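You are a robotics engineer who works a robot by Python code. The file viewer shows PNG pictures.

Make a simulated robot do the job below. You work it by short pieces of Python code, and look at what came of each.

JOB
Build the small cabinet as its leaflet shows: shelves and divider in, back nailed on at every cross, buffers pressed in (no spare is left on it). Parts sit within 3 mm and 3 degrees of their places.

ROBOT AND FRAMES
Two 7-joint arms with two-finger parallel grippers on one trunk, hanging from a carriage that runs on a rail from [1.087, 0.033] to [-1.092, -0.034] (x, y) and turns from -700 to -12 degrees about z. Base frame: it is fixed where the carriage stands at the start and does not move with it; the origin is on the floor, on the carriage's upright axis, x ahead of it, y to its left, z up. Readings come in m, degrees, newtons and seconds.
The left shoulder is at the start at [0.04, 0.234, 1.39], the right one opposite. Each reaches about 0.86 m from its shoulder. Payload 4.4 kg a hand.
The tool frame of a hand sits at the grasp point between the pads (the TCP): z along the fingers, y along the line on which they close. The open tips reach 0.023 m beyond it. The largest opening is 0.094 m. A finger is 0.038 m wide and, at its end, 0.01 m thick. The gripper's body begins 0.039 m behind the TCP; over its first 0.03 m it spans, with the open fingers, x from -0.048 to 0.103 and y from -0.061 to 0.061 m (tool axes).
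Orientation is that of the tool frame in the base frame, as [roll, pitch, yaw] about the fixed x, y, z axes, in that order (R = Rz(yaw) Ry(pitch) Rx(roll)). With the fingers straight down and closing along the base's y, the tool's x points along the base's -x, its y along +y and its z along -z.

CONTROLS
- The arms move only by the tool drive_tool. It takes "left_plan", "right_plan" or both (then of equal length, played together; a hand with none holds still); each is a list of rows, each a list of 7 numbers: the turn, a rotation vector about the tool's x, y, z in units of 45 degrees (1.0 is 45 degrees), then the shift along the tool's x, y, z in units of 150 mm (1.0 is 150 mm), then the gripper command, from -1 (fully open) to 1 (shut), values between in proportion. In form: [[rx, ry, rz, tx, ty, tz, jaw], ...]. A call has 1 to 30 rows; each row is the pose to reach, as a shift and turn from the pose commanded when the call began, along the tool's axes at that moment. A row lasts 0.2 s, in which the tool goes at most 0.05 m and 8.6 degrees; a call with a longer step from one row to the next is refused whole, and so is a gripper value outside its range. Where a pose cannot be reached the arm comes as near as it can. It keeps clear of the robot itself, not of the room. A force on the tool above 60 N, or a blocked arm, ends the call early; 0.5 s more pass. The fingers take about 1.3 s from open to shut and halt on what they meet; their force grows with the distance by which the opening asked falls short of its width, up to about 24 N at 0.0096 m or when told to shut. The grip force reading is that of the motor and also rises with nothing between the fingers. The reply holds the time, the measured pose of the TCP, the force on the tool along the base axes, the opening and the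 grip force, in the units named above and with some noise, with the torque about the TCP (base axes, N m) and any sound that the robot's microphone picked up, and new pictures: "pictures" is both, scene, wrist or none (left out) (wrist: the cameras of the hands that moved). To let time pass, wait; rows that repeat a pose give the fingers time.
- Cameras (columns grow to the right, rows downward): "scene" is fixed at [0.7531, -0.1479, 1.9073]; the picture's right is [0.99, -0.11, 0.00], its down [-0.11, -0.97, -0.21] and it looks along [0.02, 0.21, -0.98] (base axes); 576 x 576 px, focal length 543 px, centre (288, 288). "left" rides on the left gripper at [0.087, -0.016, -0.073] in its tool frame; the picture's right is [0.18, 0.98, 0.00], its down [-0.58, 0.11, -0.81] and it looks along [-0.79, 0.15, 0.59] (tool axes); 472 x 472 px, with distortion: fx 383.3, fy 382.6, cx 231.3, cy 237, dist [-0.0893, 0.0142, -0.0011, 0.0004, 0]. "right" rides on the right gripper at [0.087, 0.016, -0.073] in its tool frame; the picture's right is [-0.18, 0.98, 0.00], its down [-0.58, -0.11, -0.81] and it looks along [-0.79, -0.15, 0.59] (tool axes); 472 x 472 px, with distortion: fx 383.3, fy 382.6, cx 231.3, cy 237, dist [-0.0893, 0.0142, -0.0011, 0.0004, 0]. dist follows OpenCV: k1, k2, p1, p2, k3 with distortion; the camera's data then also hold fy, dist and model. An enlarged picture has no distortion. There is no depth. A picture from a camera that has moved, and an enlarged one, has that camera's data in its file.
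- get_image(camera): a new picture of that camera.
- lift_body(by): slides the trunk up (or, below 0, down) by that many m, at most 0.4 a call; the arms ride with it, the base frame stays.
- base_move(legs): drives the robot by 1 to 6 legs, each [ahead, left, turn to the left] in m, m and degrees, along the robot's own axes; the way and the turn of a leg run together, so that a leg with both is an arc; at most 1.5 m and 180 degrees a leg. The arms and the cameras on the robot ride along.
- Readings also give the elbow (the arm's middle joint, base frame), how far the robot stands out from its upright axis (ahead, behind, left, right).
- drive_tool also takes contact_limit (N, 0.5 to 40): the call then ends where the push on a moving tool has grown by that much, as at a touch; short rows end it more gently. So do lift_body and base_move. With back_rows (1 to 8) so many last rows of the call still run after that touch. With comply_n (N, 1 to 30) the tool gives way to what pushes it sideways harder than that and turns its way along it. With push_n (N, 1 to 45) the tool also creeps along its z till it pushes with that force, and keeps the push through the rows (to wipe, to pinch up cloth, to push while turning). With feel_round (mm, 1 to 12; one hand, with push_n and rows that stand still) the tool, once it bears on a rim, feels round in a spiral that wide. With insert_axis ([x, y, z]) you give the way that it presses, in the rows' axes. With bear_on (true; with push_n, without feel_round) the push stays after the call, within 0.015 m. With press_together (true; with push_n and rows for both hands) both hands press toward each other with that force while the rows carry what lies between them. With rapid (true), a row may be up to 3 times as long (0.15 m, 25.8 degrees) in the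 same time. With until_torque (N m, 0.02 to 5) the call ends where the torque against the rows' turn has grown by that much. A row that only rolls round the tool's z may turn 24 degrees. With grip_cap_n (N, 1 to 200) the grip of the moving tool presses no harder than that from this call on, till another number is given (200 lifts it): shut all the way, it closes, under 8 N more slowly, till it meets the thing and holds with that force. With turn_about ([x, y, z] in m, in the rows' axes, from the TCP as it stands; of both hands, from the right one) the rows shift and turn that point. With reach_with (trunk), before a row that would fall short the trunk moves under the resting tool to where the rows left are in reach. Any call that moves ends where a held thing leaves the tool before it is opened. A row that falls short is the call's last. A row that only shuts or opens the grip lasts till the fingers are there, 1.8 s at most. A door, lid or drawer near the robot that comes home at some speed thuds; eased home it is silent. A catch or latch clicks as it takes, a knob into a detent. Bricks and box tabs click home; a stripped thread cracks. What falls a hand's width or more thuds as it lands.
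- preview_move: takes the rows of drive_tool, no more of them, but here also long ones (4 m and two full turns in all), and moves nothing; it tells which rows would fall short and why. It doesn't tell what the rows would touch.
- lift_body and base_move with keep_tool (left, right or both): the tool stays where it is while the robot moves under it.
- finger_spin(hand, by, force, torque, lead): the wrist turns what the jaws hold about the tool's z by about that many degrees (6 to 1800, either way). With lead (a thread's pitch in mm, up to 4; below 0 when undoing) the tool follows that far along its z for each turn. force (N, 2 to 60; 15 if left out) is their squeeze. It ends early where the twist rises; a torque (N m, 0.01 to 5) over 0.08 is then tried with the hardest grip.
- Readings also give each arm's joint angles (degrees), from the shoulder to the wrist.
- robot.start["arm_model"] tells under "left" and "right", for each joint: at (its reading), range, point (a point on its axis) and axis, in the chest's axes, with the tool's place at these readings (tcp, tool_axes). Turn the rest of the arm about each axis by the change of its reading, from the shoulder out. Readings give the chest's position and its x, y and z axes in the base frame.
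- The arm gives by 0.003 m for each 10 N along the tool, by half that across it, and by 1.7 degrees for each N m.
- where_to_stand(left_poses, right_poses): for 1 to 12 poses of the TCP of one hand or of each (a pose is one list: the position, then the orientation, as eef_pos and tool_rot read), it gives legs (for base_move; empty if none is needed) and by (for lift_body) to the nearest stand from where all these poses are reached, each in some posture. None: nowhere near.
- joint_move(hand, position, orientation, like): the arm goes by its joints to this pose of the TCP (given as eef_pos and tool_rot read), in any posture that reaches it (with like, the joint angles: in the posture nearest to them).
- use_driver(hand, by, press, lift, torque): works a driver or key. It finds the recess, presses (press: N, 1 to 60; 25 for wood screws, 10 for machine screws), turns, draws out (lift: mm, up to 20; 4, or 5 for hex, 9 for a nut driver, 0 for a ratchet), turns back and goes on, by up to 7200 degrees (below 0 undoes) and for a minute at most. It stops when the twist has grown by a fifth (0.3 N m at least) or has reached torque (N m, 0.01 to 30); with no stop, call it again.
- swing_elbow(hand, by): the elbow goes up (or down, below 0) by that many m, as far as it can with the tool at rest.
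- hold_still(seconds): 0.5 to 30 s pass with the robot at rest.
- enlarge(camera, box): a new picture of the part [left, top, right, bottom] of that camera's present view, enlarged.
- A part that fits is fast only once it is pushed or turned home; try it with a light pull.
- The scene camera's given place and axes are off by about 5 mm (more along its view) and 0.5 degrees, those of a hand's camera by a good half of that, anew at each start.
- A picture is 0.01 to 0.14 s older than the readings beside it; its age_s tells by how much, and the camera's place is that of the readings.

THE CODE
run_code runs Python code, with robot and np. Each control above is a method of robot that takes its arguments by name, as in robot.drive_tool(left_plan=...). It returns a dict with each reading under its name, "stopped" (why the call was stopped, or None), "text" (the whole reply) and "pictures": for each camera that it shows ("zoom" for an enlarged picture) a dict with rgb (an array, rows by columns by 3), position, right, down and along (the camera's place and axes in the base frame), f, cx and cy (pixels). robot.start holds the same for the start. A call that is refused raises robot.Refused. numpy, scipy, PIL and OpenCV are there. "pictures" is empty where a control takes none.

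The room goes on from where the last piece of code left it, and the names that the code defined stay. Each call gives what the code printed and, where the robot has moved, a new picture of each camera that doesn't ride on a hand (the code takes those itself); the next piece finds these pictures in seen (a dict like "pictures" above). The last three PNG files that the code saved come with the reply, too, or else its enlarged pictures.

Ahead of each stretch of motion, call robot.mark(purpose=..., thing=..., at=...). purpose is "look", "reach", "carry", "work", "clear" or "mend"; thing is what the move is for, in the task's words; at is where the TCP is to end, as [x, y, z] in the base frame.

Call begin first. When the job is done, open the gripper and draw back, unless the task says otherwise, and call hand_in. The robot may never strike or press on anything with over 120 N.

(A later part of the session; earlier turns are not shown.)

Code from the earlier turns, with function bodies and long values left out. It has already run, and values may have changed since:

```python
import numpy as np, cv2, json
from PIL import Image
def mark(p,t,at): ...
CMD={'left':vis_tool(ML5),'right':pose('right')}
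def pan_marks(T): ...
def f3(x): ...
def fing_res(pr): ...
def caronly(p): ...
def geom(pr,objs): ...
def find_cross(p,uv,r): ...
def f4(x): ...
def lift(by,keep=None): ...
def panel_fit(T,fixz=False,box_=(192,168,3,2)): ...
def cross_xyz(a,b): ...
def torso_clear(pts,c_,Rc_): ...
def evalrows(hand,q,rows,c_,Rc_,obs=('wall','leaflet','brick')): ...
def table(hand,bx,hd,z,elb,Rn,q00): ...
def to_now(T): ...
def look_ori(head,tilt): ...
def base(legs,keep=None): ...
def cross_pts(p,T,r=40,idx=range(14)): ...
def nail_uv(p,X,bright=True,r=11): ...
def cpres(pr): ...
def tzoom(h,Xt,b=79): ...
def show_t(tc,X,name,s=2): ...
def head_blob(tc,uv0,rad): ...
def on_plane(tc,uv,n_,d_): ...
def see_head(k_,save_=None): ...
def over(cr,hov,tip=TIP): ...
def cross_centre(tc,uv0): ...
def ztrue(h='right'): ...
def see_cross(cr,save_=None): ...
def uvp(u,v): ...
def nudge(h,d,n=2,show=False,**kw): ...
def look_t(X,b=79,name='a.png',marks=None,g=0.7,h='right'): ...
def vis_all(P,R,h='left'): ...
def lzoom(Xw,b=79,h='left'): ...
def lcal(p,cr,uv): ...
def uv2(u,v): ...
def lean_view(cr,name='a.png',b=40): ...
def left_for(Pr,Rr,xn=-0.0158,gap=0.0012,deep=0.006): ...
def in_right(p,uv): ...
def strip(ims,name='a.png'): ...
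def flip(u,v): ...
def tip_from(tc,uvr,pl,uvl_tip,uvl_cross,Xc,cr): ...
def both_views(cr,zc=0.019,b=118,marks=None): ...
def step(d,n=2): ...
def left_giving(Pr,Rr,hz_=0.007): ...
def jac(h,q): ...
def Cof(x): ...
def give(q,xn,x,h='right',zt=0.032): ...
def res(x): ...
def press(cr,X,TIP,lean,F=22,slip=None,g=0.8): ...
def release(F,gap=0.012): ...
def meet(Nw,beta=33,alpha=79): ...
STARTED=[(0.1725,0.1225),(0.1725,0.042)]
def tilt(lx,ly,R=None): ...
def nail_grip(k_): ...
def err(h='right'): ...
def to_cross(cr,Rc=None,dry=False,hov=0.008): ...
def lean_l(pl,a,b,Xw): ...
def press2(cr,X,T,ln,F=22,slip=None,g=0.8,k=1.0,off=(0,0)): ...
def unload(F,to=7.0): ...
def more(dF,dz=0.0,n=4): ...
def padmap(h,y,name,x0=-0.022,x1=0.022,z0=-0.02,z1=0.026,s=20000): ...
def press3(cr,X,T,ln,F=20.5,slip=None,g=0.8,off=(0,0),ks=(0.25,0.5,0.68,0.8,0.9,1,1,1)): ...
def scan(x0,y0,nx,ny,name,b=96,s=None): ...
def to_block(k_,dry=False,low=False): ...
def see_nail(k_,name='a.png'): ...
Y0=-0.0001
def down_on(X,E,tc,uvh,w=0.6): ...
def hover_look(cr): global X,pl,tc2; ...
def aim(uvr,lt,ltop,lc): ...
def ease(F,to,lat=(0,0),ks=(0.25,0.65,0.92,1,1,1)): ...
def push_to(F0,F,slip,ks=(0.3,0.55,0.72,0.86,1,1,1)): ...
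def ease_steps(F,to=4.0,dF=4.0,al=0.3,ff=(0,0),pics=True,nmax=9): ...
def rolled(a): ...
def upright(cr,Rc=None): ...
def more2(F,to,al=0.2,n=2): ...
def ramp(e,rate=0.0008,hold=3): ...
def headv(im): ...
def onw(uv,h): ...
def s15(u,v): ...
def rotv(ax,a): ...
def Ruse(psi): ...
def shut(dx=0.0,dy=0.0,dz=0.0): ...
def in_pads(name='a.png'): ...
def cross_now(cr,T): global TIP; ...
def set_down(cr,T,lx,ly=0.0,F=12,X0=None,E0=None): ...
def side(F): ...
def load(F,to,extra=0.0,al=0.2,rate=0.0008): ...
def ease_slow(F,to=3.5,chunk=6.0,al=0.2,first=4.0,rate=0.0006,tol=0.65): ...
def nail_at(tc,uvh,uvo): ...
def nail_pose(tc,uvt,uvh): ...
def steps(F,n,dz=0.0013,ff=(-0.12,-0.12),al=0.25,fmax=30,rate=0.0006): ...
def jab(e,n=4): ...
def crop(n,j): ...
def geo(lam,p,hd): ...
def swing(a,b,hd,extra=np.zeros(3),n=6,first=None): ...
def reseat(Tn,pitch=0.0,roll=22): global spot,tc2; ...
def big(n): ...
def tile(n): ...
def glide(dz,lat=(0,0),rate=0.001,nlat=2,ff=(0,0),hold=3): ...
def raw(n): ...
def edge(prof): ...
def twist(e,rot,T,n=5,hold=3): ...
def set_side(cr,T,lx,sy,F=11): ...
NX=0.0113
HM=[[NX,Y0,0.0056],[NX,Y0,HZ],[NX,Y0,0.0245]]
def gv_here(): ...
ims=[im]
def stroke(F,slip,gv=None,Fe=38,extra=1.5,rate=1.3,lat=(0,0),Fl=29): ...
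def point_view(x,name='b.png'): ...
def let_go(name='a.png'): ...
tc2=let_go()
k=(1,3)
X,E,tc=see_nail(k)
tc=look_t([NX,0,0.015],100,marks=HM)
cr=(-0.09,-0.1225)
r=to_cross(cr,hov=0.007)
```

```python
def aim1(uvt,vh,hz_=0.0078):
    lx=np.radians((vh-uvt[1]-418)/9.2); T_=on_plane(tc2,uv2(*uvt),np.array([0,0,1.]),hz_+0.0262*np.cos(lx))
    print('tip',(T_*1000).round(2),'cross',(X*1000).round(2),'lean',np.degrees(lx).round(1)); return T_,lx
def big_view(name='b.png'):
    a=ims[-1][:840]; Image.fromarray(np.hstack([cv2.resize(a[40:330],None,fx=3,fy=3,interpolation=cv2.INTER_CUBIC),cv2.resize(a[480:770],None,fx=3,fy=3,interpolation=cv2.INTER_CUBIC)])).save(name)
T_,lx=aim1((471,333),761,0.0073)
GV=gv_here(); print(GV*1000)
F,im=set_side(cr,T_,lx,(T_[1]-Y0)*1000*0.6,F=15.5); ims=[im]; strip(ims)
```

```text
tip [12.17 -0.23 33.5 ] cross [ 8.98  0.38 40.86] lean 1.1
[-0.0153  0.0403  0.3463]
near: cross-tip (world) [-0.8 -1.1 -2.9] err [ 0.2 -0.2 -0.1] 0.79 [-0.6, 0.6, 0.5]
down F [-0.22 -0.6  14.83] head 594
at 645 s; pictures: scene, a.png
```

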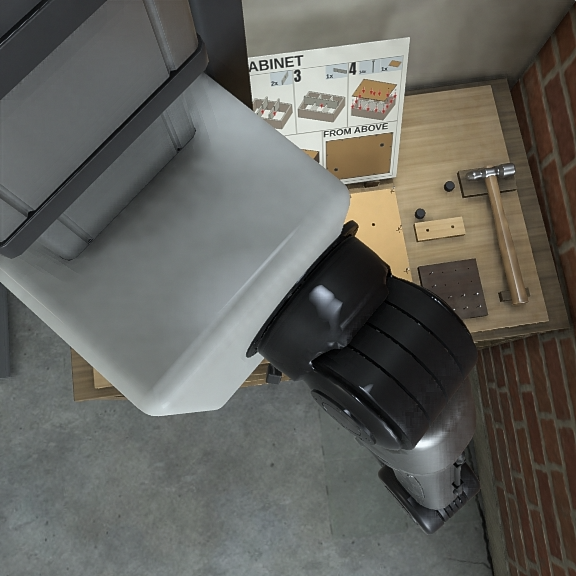

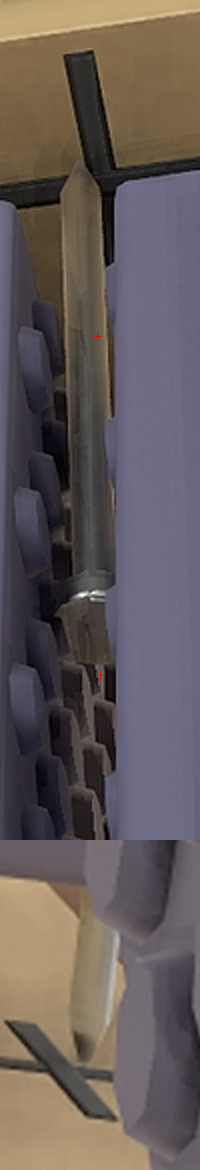

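```python
GZ=np.array([0,0,0.00035])
F=stroke(F,1.5,gv=GZ,lat=(-0.3,-0.9),extra=0.7); strip(ims); tc3=point_view(0.012)
```

```text
stroke [ -0.3  -0.9 -12.9] F [ 1.31 -1.55 28.94] z 0.9077 head 775
at 648 s; pictures: scene, a.png, b.png
```

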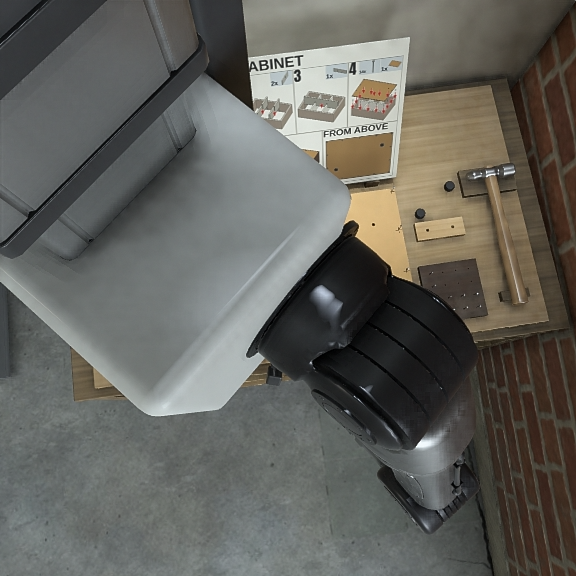

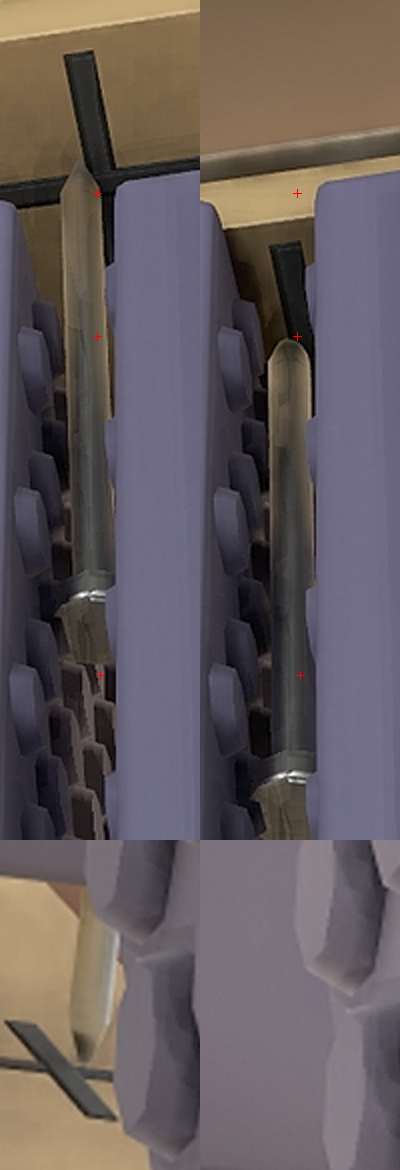

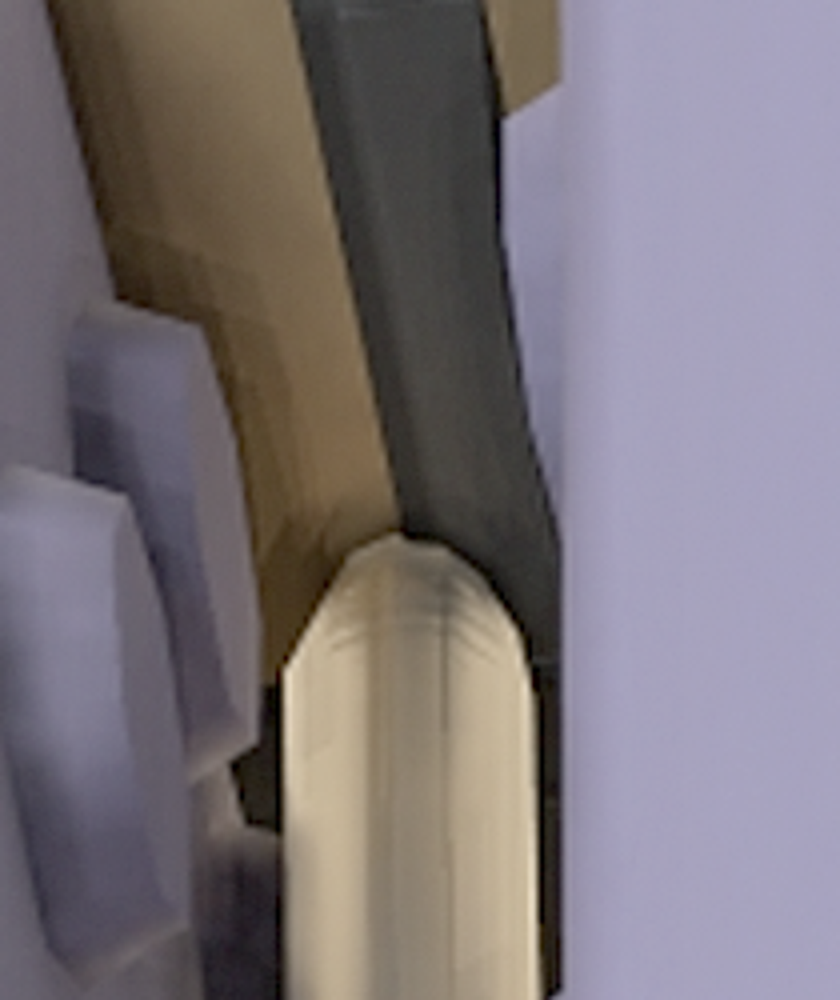

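```python
tc2=let_go()
```

```text
649.2 [0.7485, -0.0038, 0.9086] [-0.5, -0.3, -0.4] None []
at 649 s; pictures: scene, a.png
```

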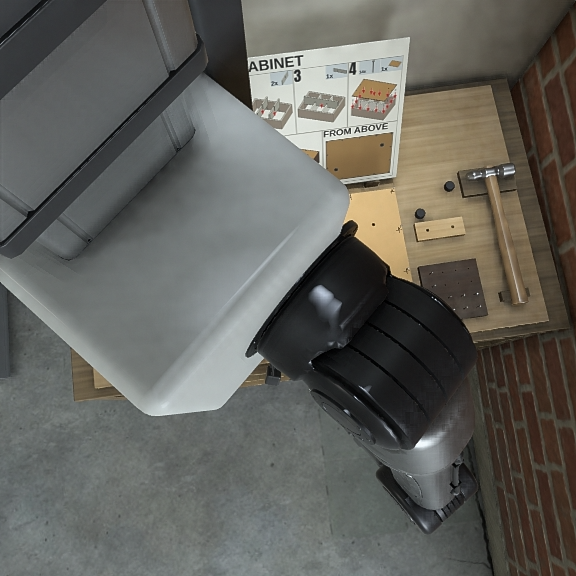

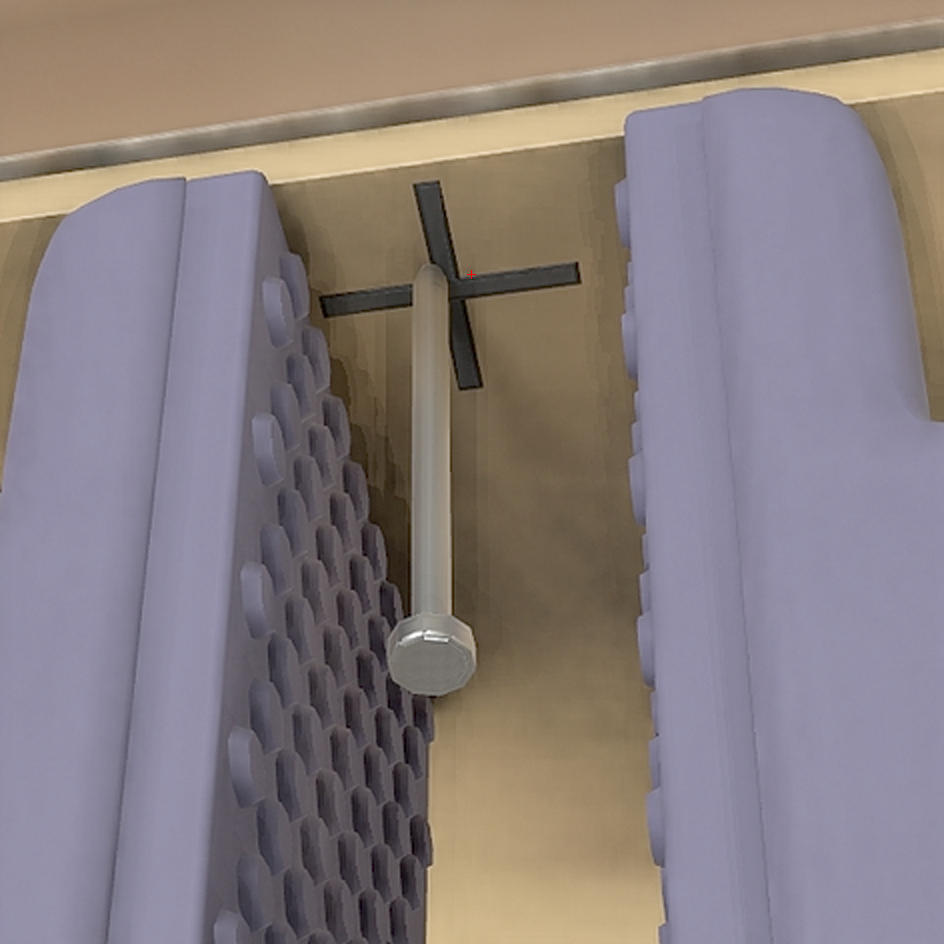

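```python
STARTED.append(cr)
def gam(a,g=0.7): return np.clip((a/255.)**g*255,0,255).astype(np.uint8)
pr=robot.get_image(camera='right')['pictures']['right']['rgb']; pl_=robot.get_image(camera='left')['pictures']['left']['rgb']
Image.fromarray(np.hstack([gam(pr,0.9),gam(pl_,0.9)[::-1,::-1]])).resize((1888,944),Image.BICUBIC).save('a.png')
o=[]
for b in (-0.03,0.03,0.08):
    p=lzoom(cross_xyz(-0.18,b)+[0,0,-0.003],50); o.append(gam(p['rgb'])[::-1,::-1])
Image.fromarray(np.hstack(o)).save('b.png')
```

```text
at 649 s; pictures: a.png, b.png
```

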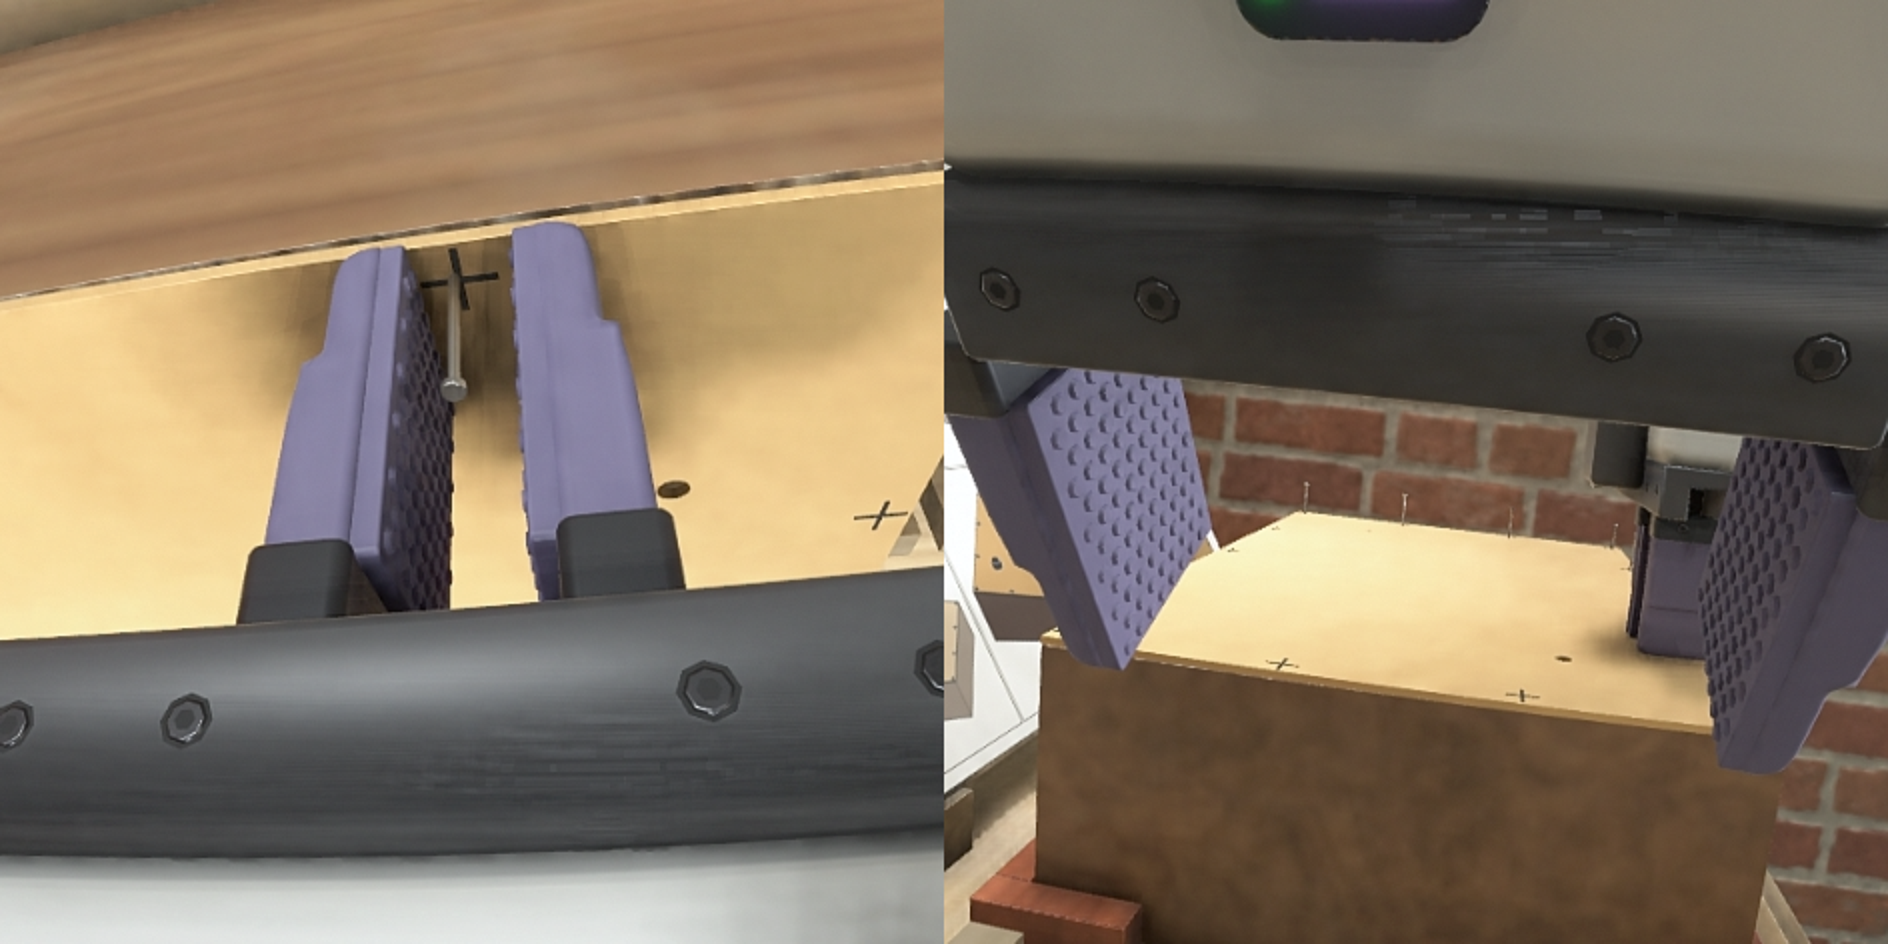

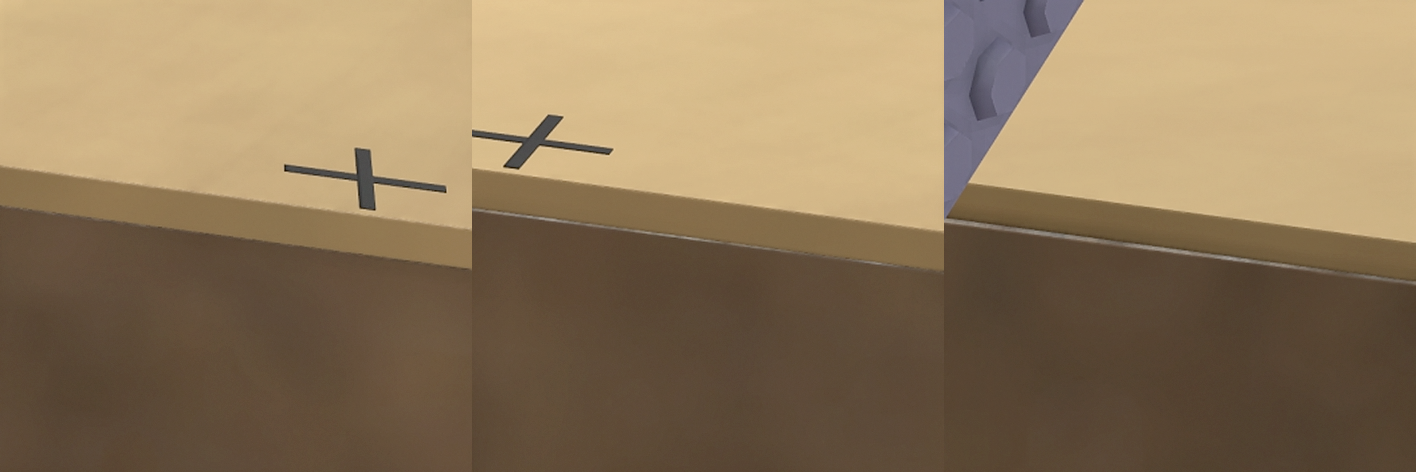

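```python
k=(2,1); r=to_block(k); X,E,tc=see_nail(k)
```

```text
sim 18 rows q [ 18.  39. -63.  75.  42. -55. -11.] elb [ 1.054 -0.208  1.203] err 0.0 0.0 margin 21.0 j 4 {'carcass': (0.044, 'body')}
at block [1.114, 0.0377, 0.836] None
err [ 0.6  1.3 -0.2] head in tool [ 9.9 -0.9 34. ] expected [10.7 -1.3 34. ] dia 3.31
at 653 s; pictures: scene, a.png
```

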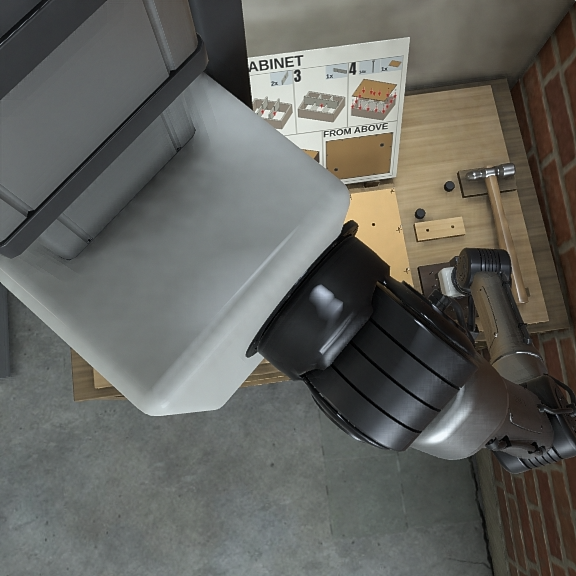

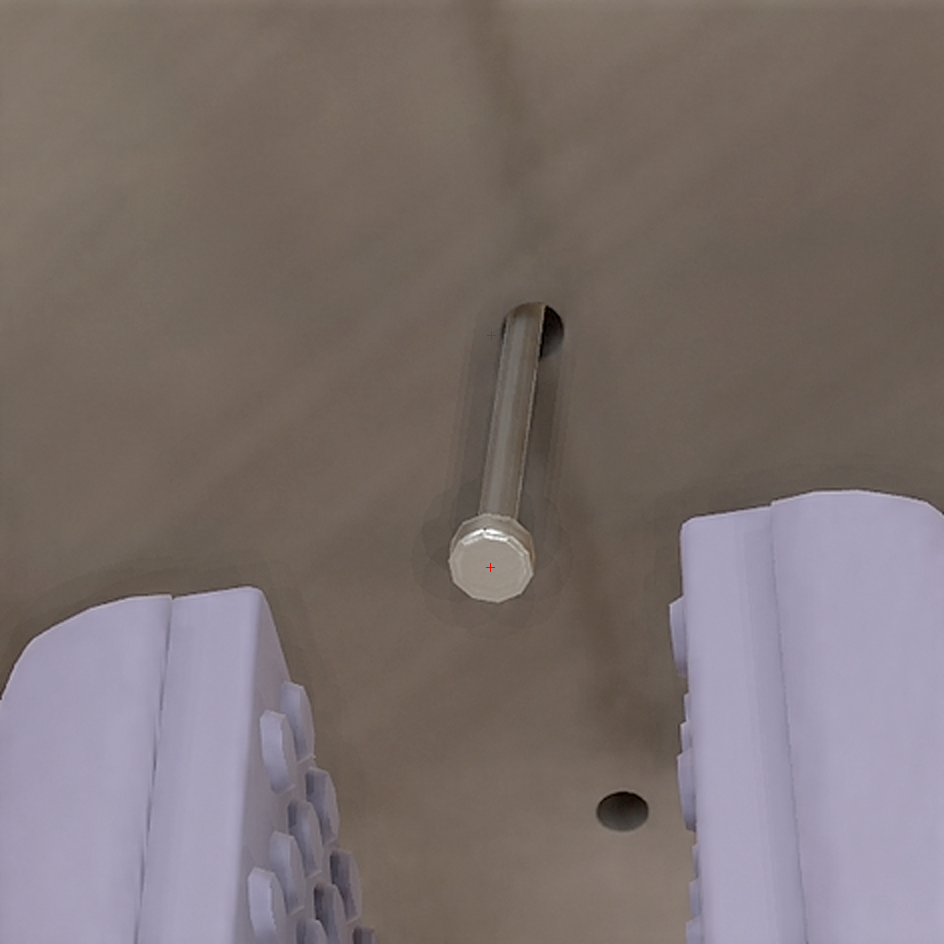

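```python
r=down_on(X,E,tc,(532,330)); tc=look_t([NX,0,0.015],100,marks=HM)
```

```text
hole [ 9.8  1.  50.7] lean x,y (deg) [-0.2  4.1]
down [-1.1  1.9 26.1] [1.1113, 0.0375, 0.8093] [-0.4, -2.7, 6.2] None err [ 2.1  0.7 -0.3]
at 654 s; pictures: scene, a.png
```

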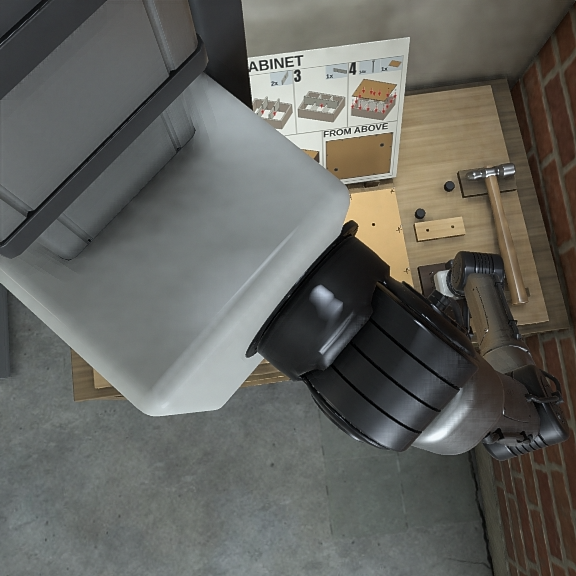

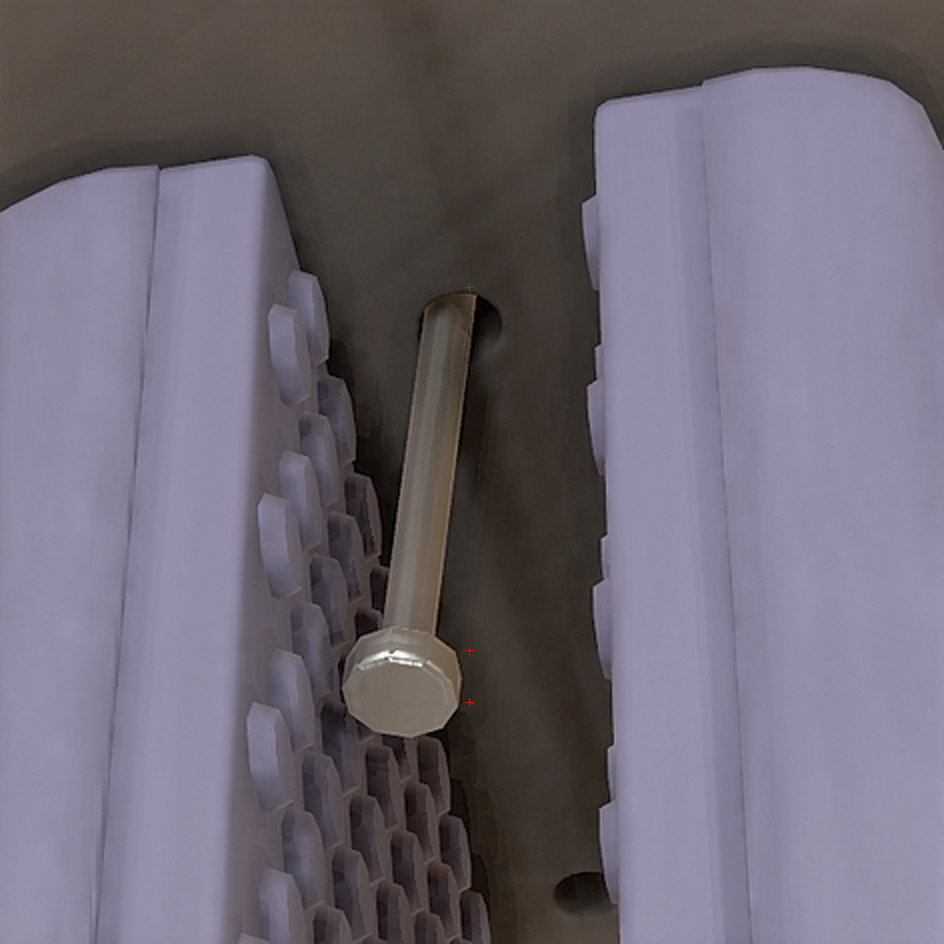

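```python
nail_at(tc,(402,697),(460,325))
r=shut(-0.6,-0.3,-2.0); assert r['right_finger_gap']>0.0015
tcp_=look_t([NX,0,0.015],100,'c.png',marks=HM)
TIP=np.array([0.0112,0.0,0.0338]); cr=(-0.1725,-0.1225)
r=to_cross(cr,hov=0.007); hover_look(cr)
```

```text
z 8.0 head [ 9.5 -2.5  8. ] hole [ 9.7 -0.7 24.7]
z 7.8 head [ 9.7 -2.5  7.8] hole [ 9.8 -0.7 24.5]
z 8.5 head [ 9.  -2.6  8.5] hole [ 9.3 -0.8 25.2]
shut 0.002 24.1 [-0.5, 0.1, -0.2]
sim 22 rows q [-11.  24. -83. 111.  -8. -86.  36.] elb [ 0.867 -0.26   1.144] err 0.0 0.0 margin 20.0 j 4 {'carcass': (0.042, 'body')}
t=660.3 stopped=None base=[0.6417, 0.0219, 42.7] chest_z=1.4921
 right: p=[0.6674, -0.0066, 0.9234] rot=[-179.9, 0.0, -88.1] F=[-0.3, -0.9, -0.1] T=[0.0, -0.01, 0.03] gap=0.002 grip=23.6 q=[-10.4, 24.2, -84.0, 110.3, -8.0, -85.3, 35.9] elb=[0.8665, -0.2559, 1.1402]
 extra: {"right joints allow a turn about the tool's z of": [190.0, -270.0]}
err [-0.1  1.3  2.5]
cross in tool [ 8.5 -0.7 38.9] expected [11.2 -0.  38.9] score 0.6
at 660 s; pictures: scene, c.png, b.png, a.png
```

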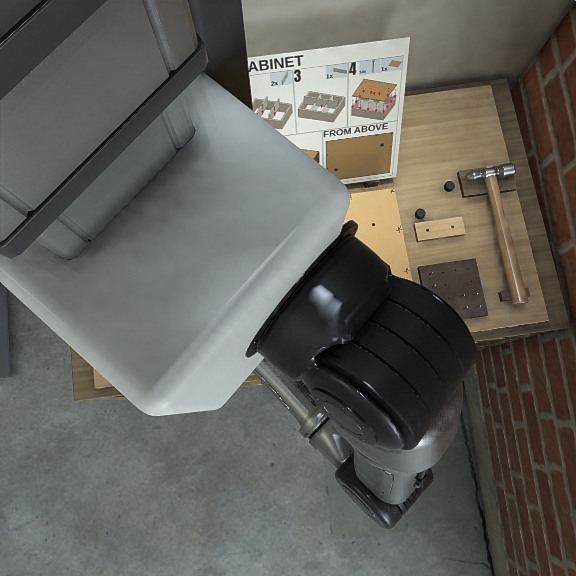

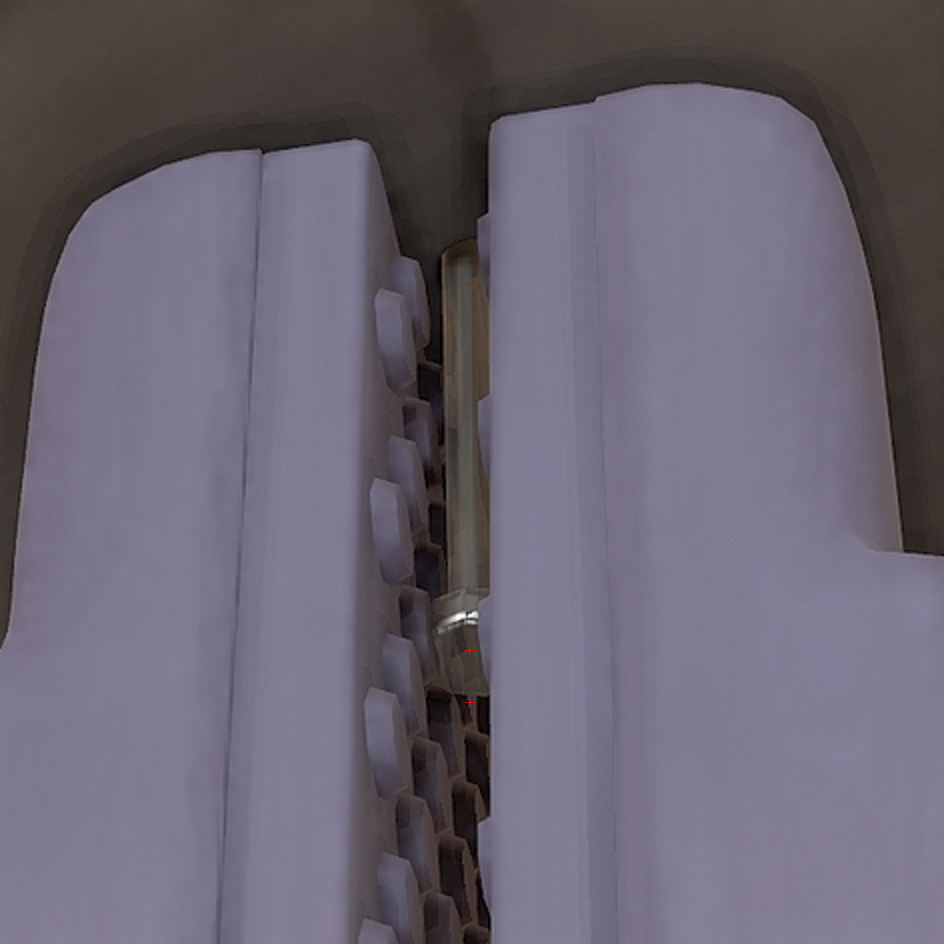

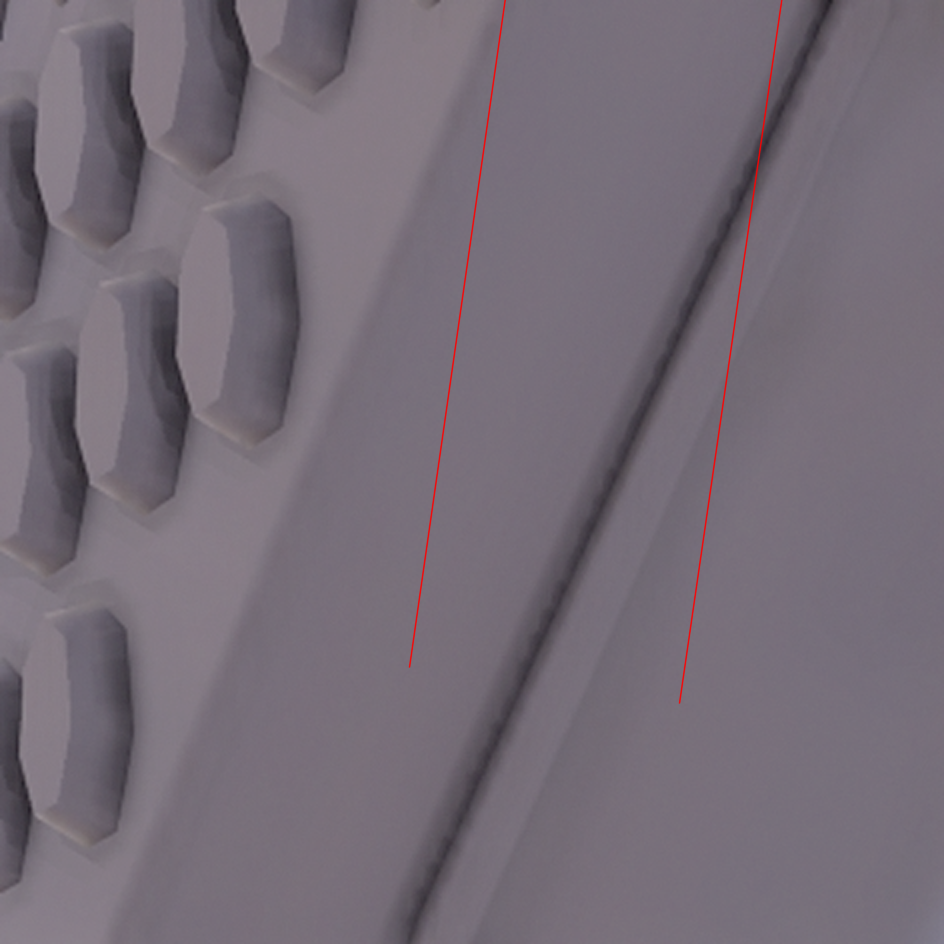

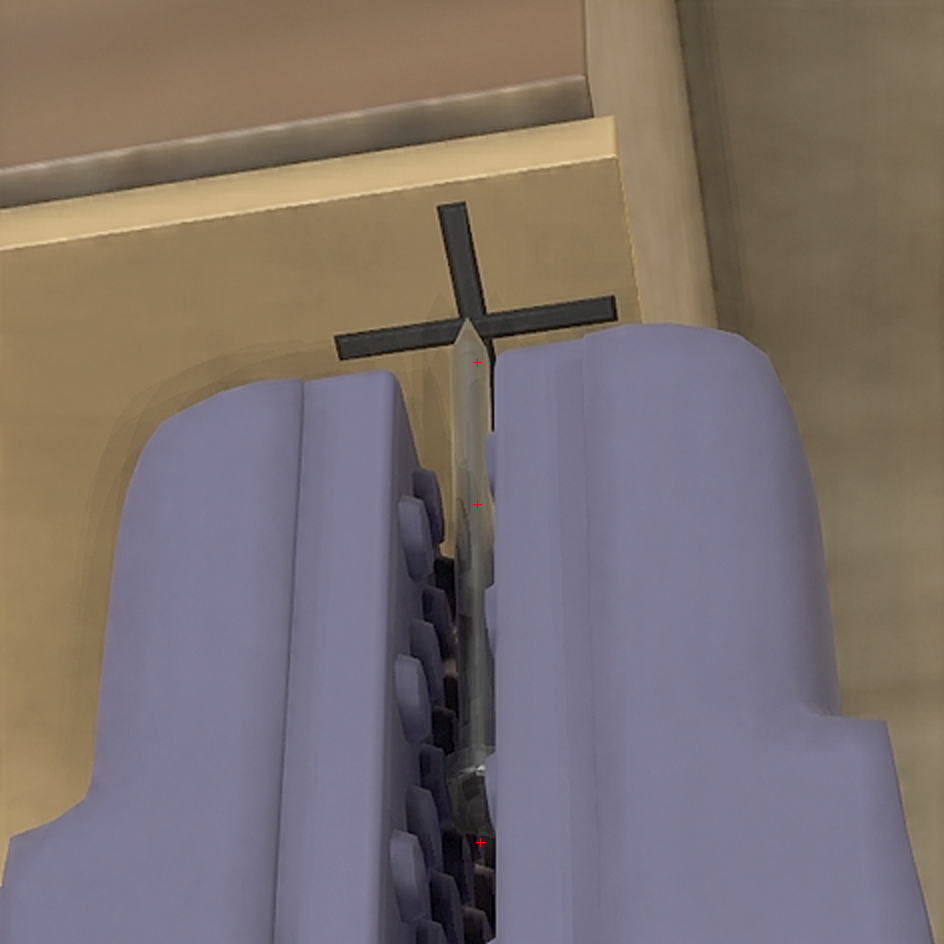

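```python
T_,lx=aim1((468,318),768,0.0078)
GV=gv_here(); print(GV*1000)
F,im=set_side(cr,T_,lx,(T_[1]-Y0)*1000*0.6,F=15.5); ims=[im]; strip(ims)
```

```text
tip [12.56 -0.28 33.95] cross [ 8.51 -0.68 38.95] lean 3.5
[-0.0499  0.0345  0.3554]
near: cross-tip (world) [-0.7 -0.6 -3.4] err [-0.4  1.1 -0.4] 0.78 [0.3, 0.4, -0.6]
down F [-0.11  1.79 10.85] head 602
at 663 s; pictures: scene, a.png
```

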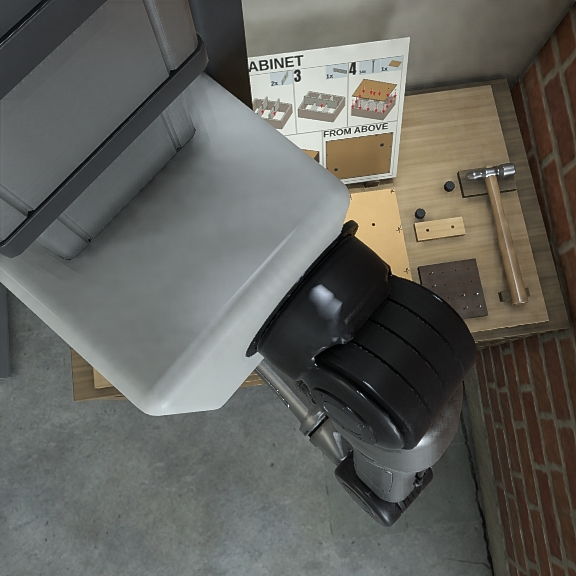

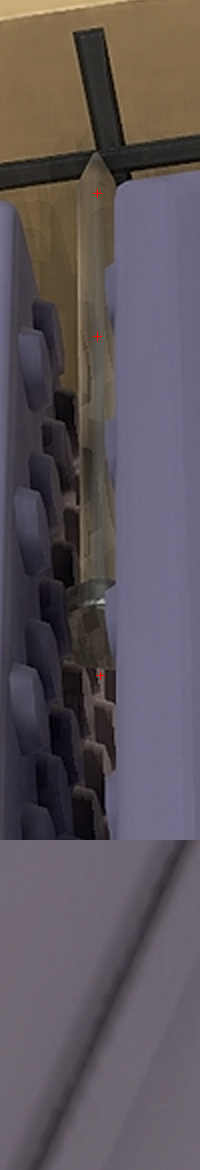

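```python
F=stroke(F,2.0,gv=GZ,lat=(-0.4,-0.8),extra=0.9); strip(ims); tc3=point_view(0.011)
def band(name='c.png'):
    return look_t([0.016,0.003,0.024],118,name,g=0.8)
tcb=band()
```

```text
stroke [ -0.4  -0.8 -15. ] F [ 1.38 -1.2  41.96] z 0.9138 head 653
at 666 s; pictures: scene, a.png, b.png, c.png
```

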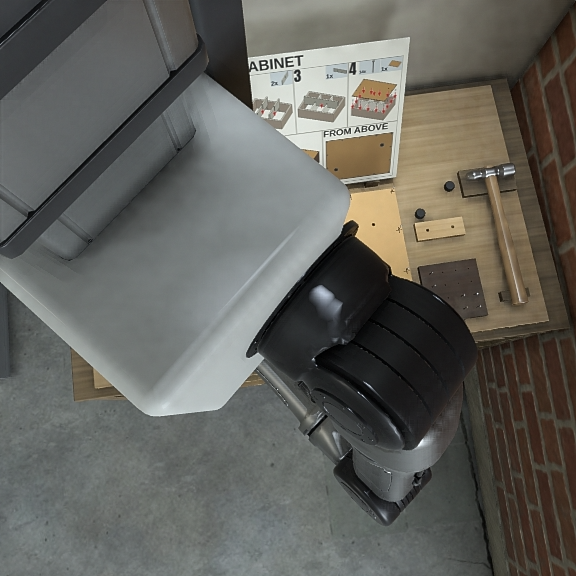

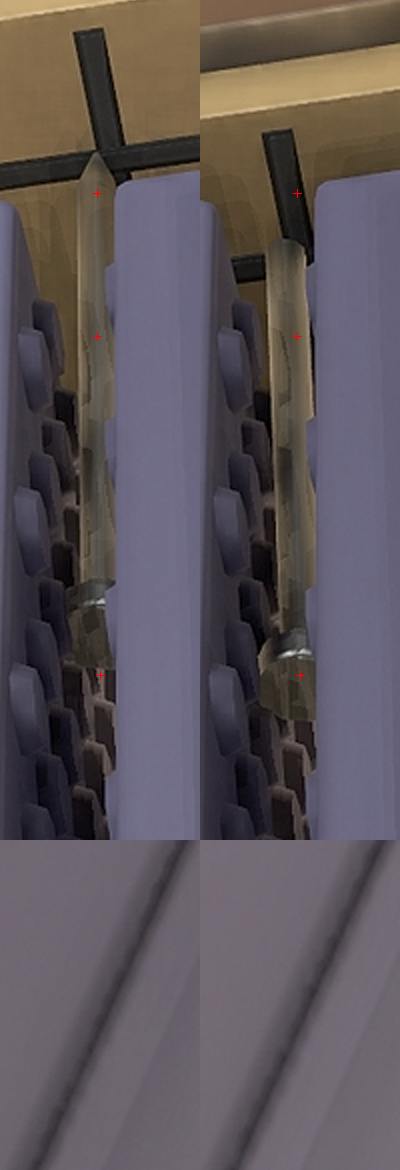

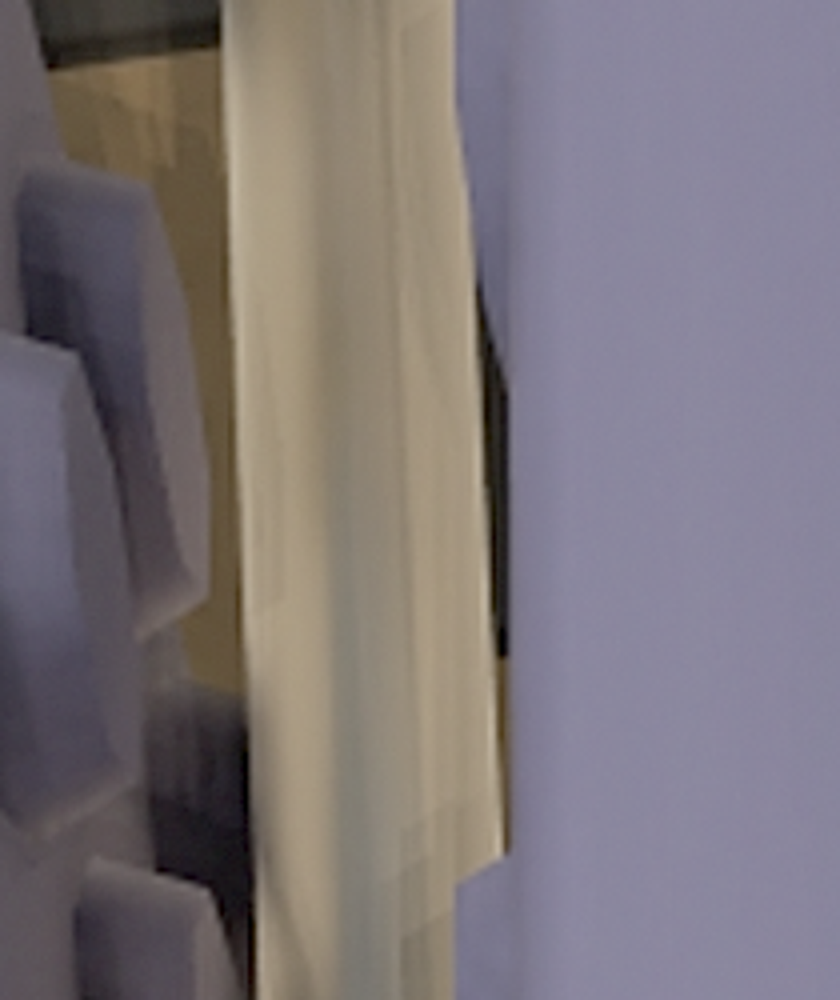

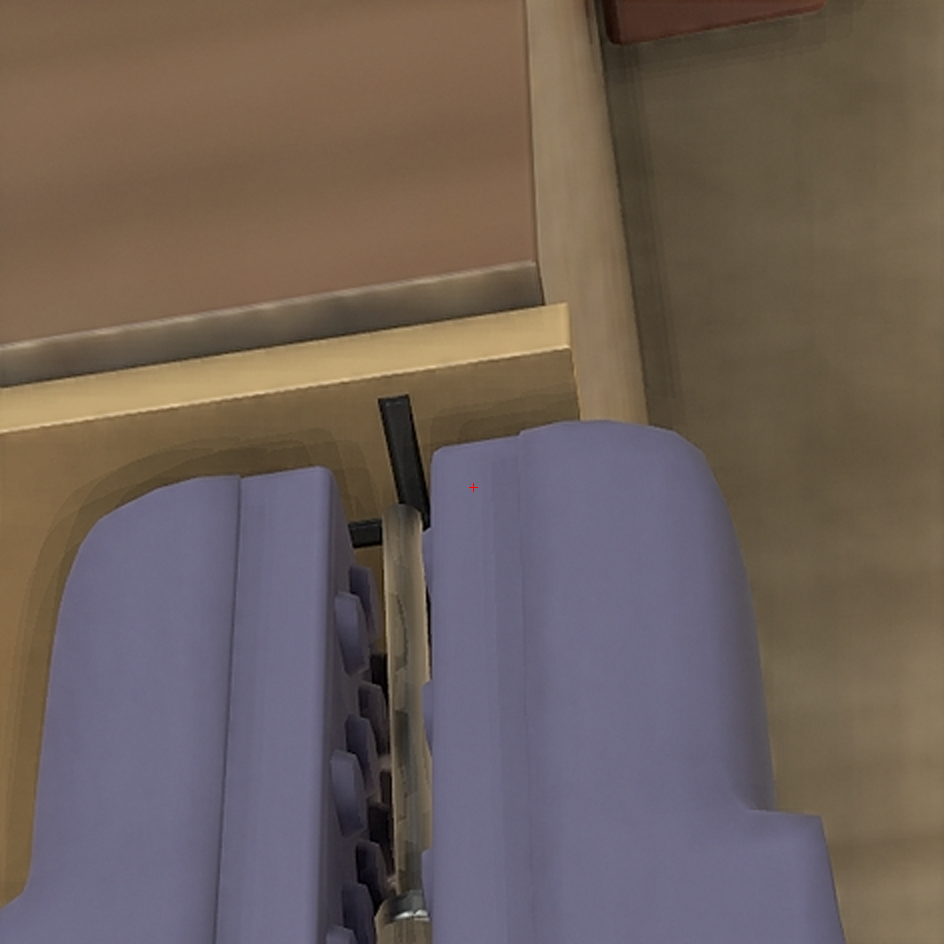

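```python
mark('mend','back',CMD['right'][0]+[0,-0.001,0.0147])
F=ramp(np.array([-0.0003,0.0011,0.0125]),rate=0.0022); strip(ims); tcb=band()
```

```text
[-0.3  1.1 12.5] F [-1.06 -0.94  5.59] T [-0.05, 0.0, -0.03] z 0.9141 head 652
at 668 s; pictures: scene, a.png, c.png
```

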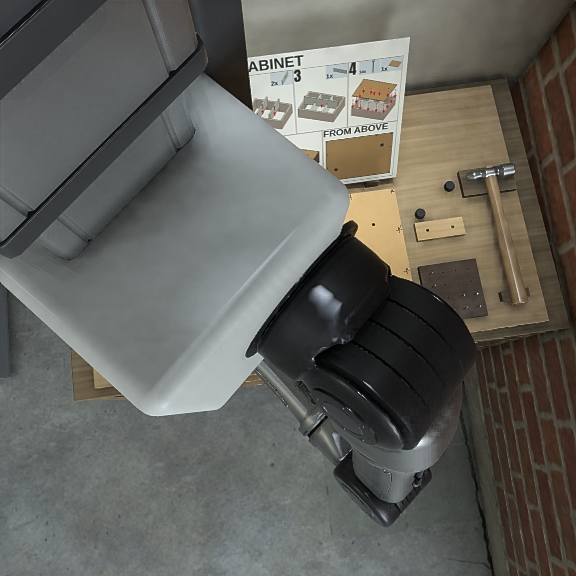

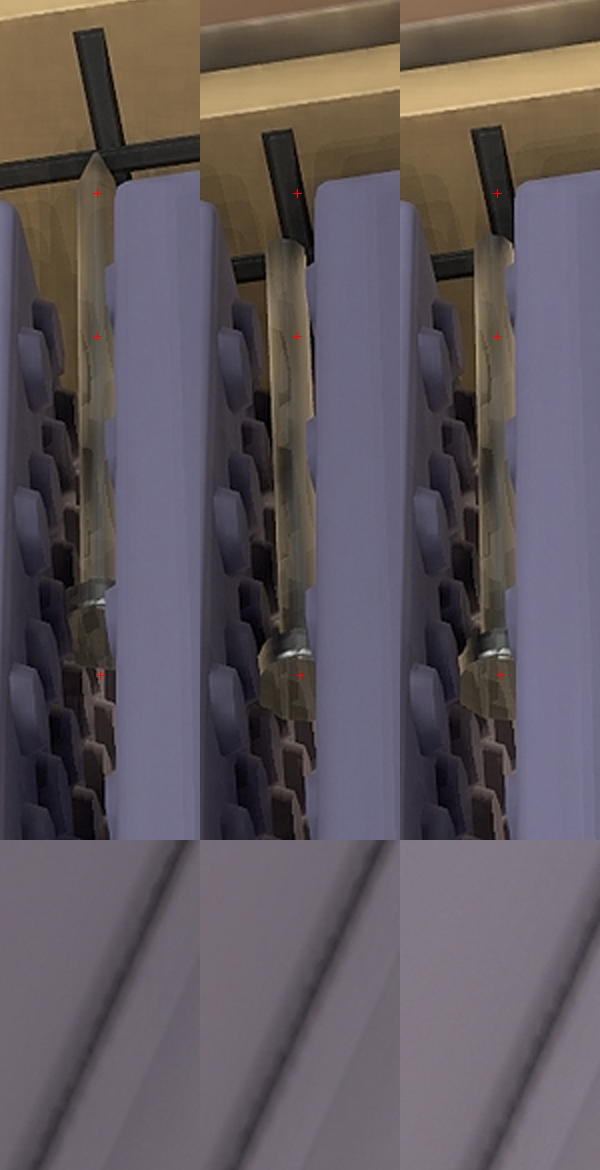

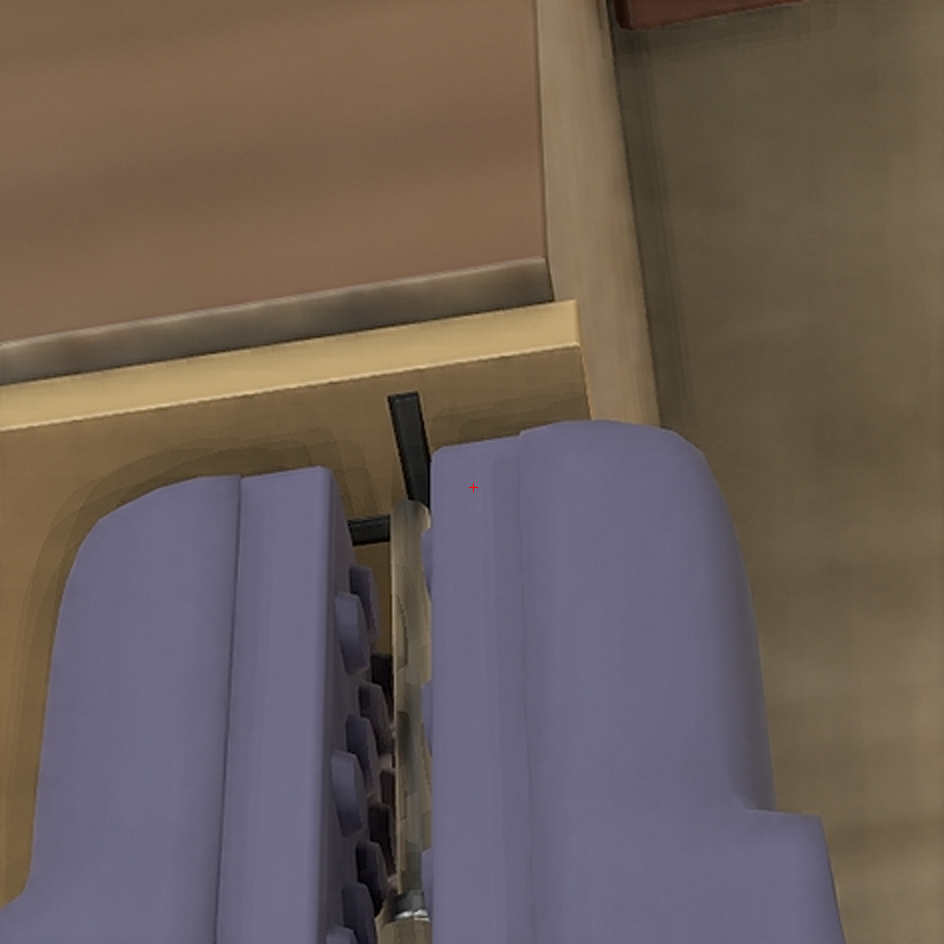

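```python
F=ramp(np.array([-0.0007,-0.0023,0.0017]),rate=0.001); strip(ims[-3:]); tcb=band()
```

```text
[-0.7 -2.3  1.7] F [-0.55  2.62 -0.53] T [0.05, -0.02, -0.03] z 0.9139 head 652
at 669 s; pictures: scene, a.png, c.png
```

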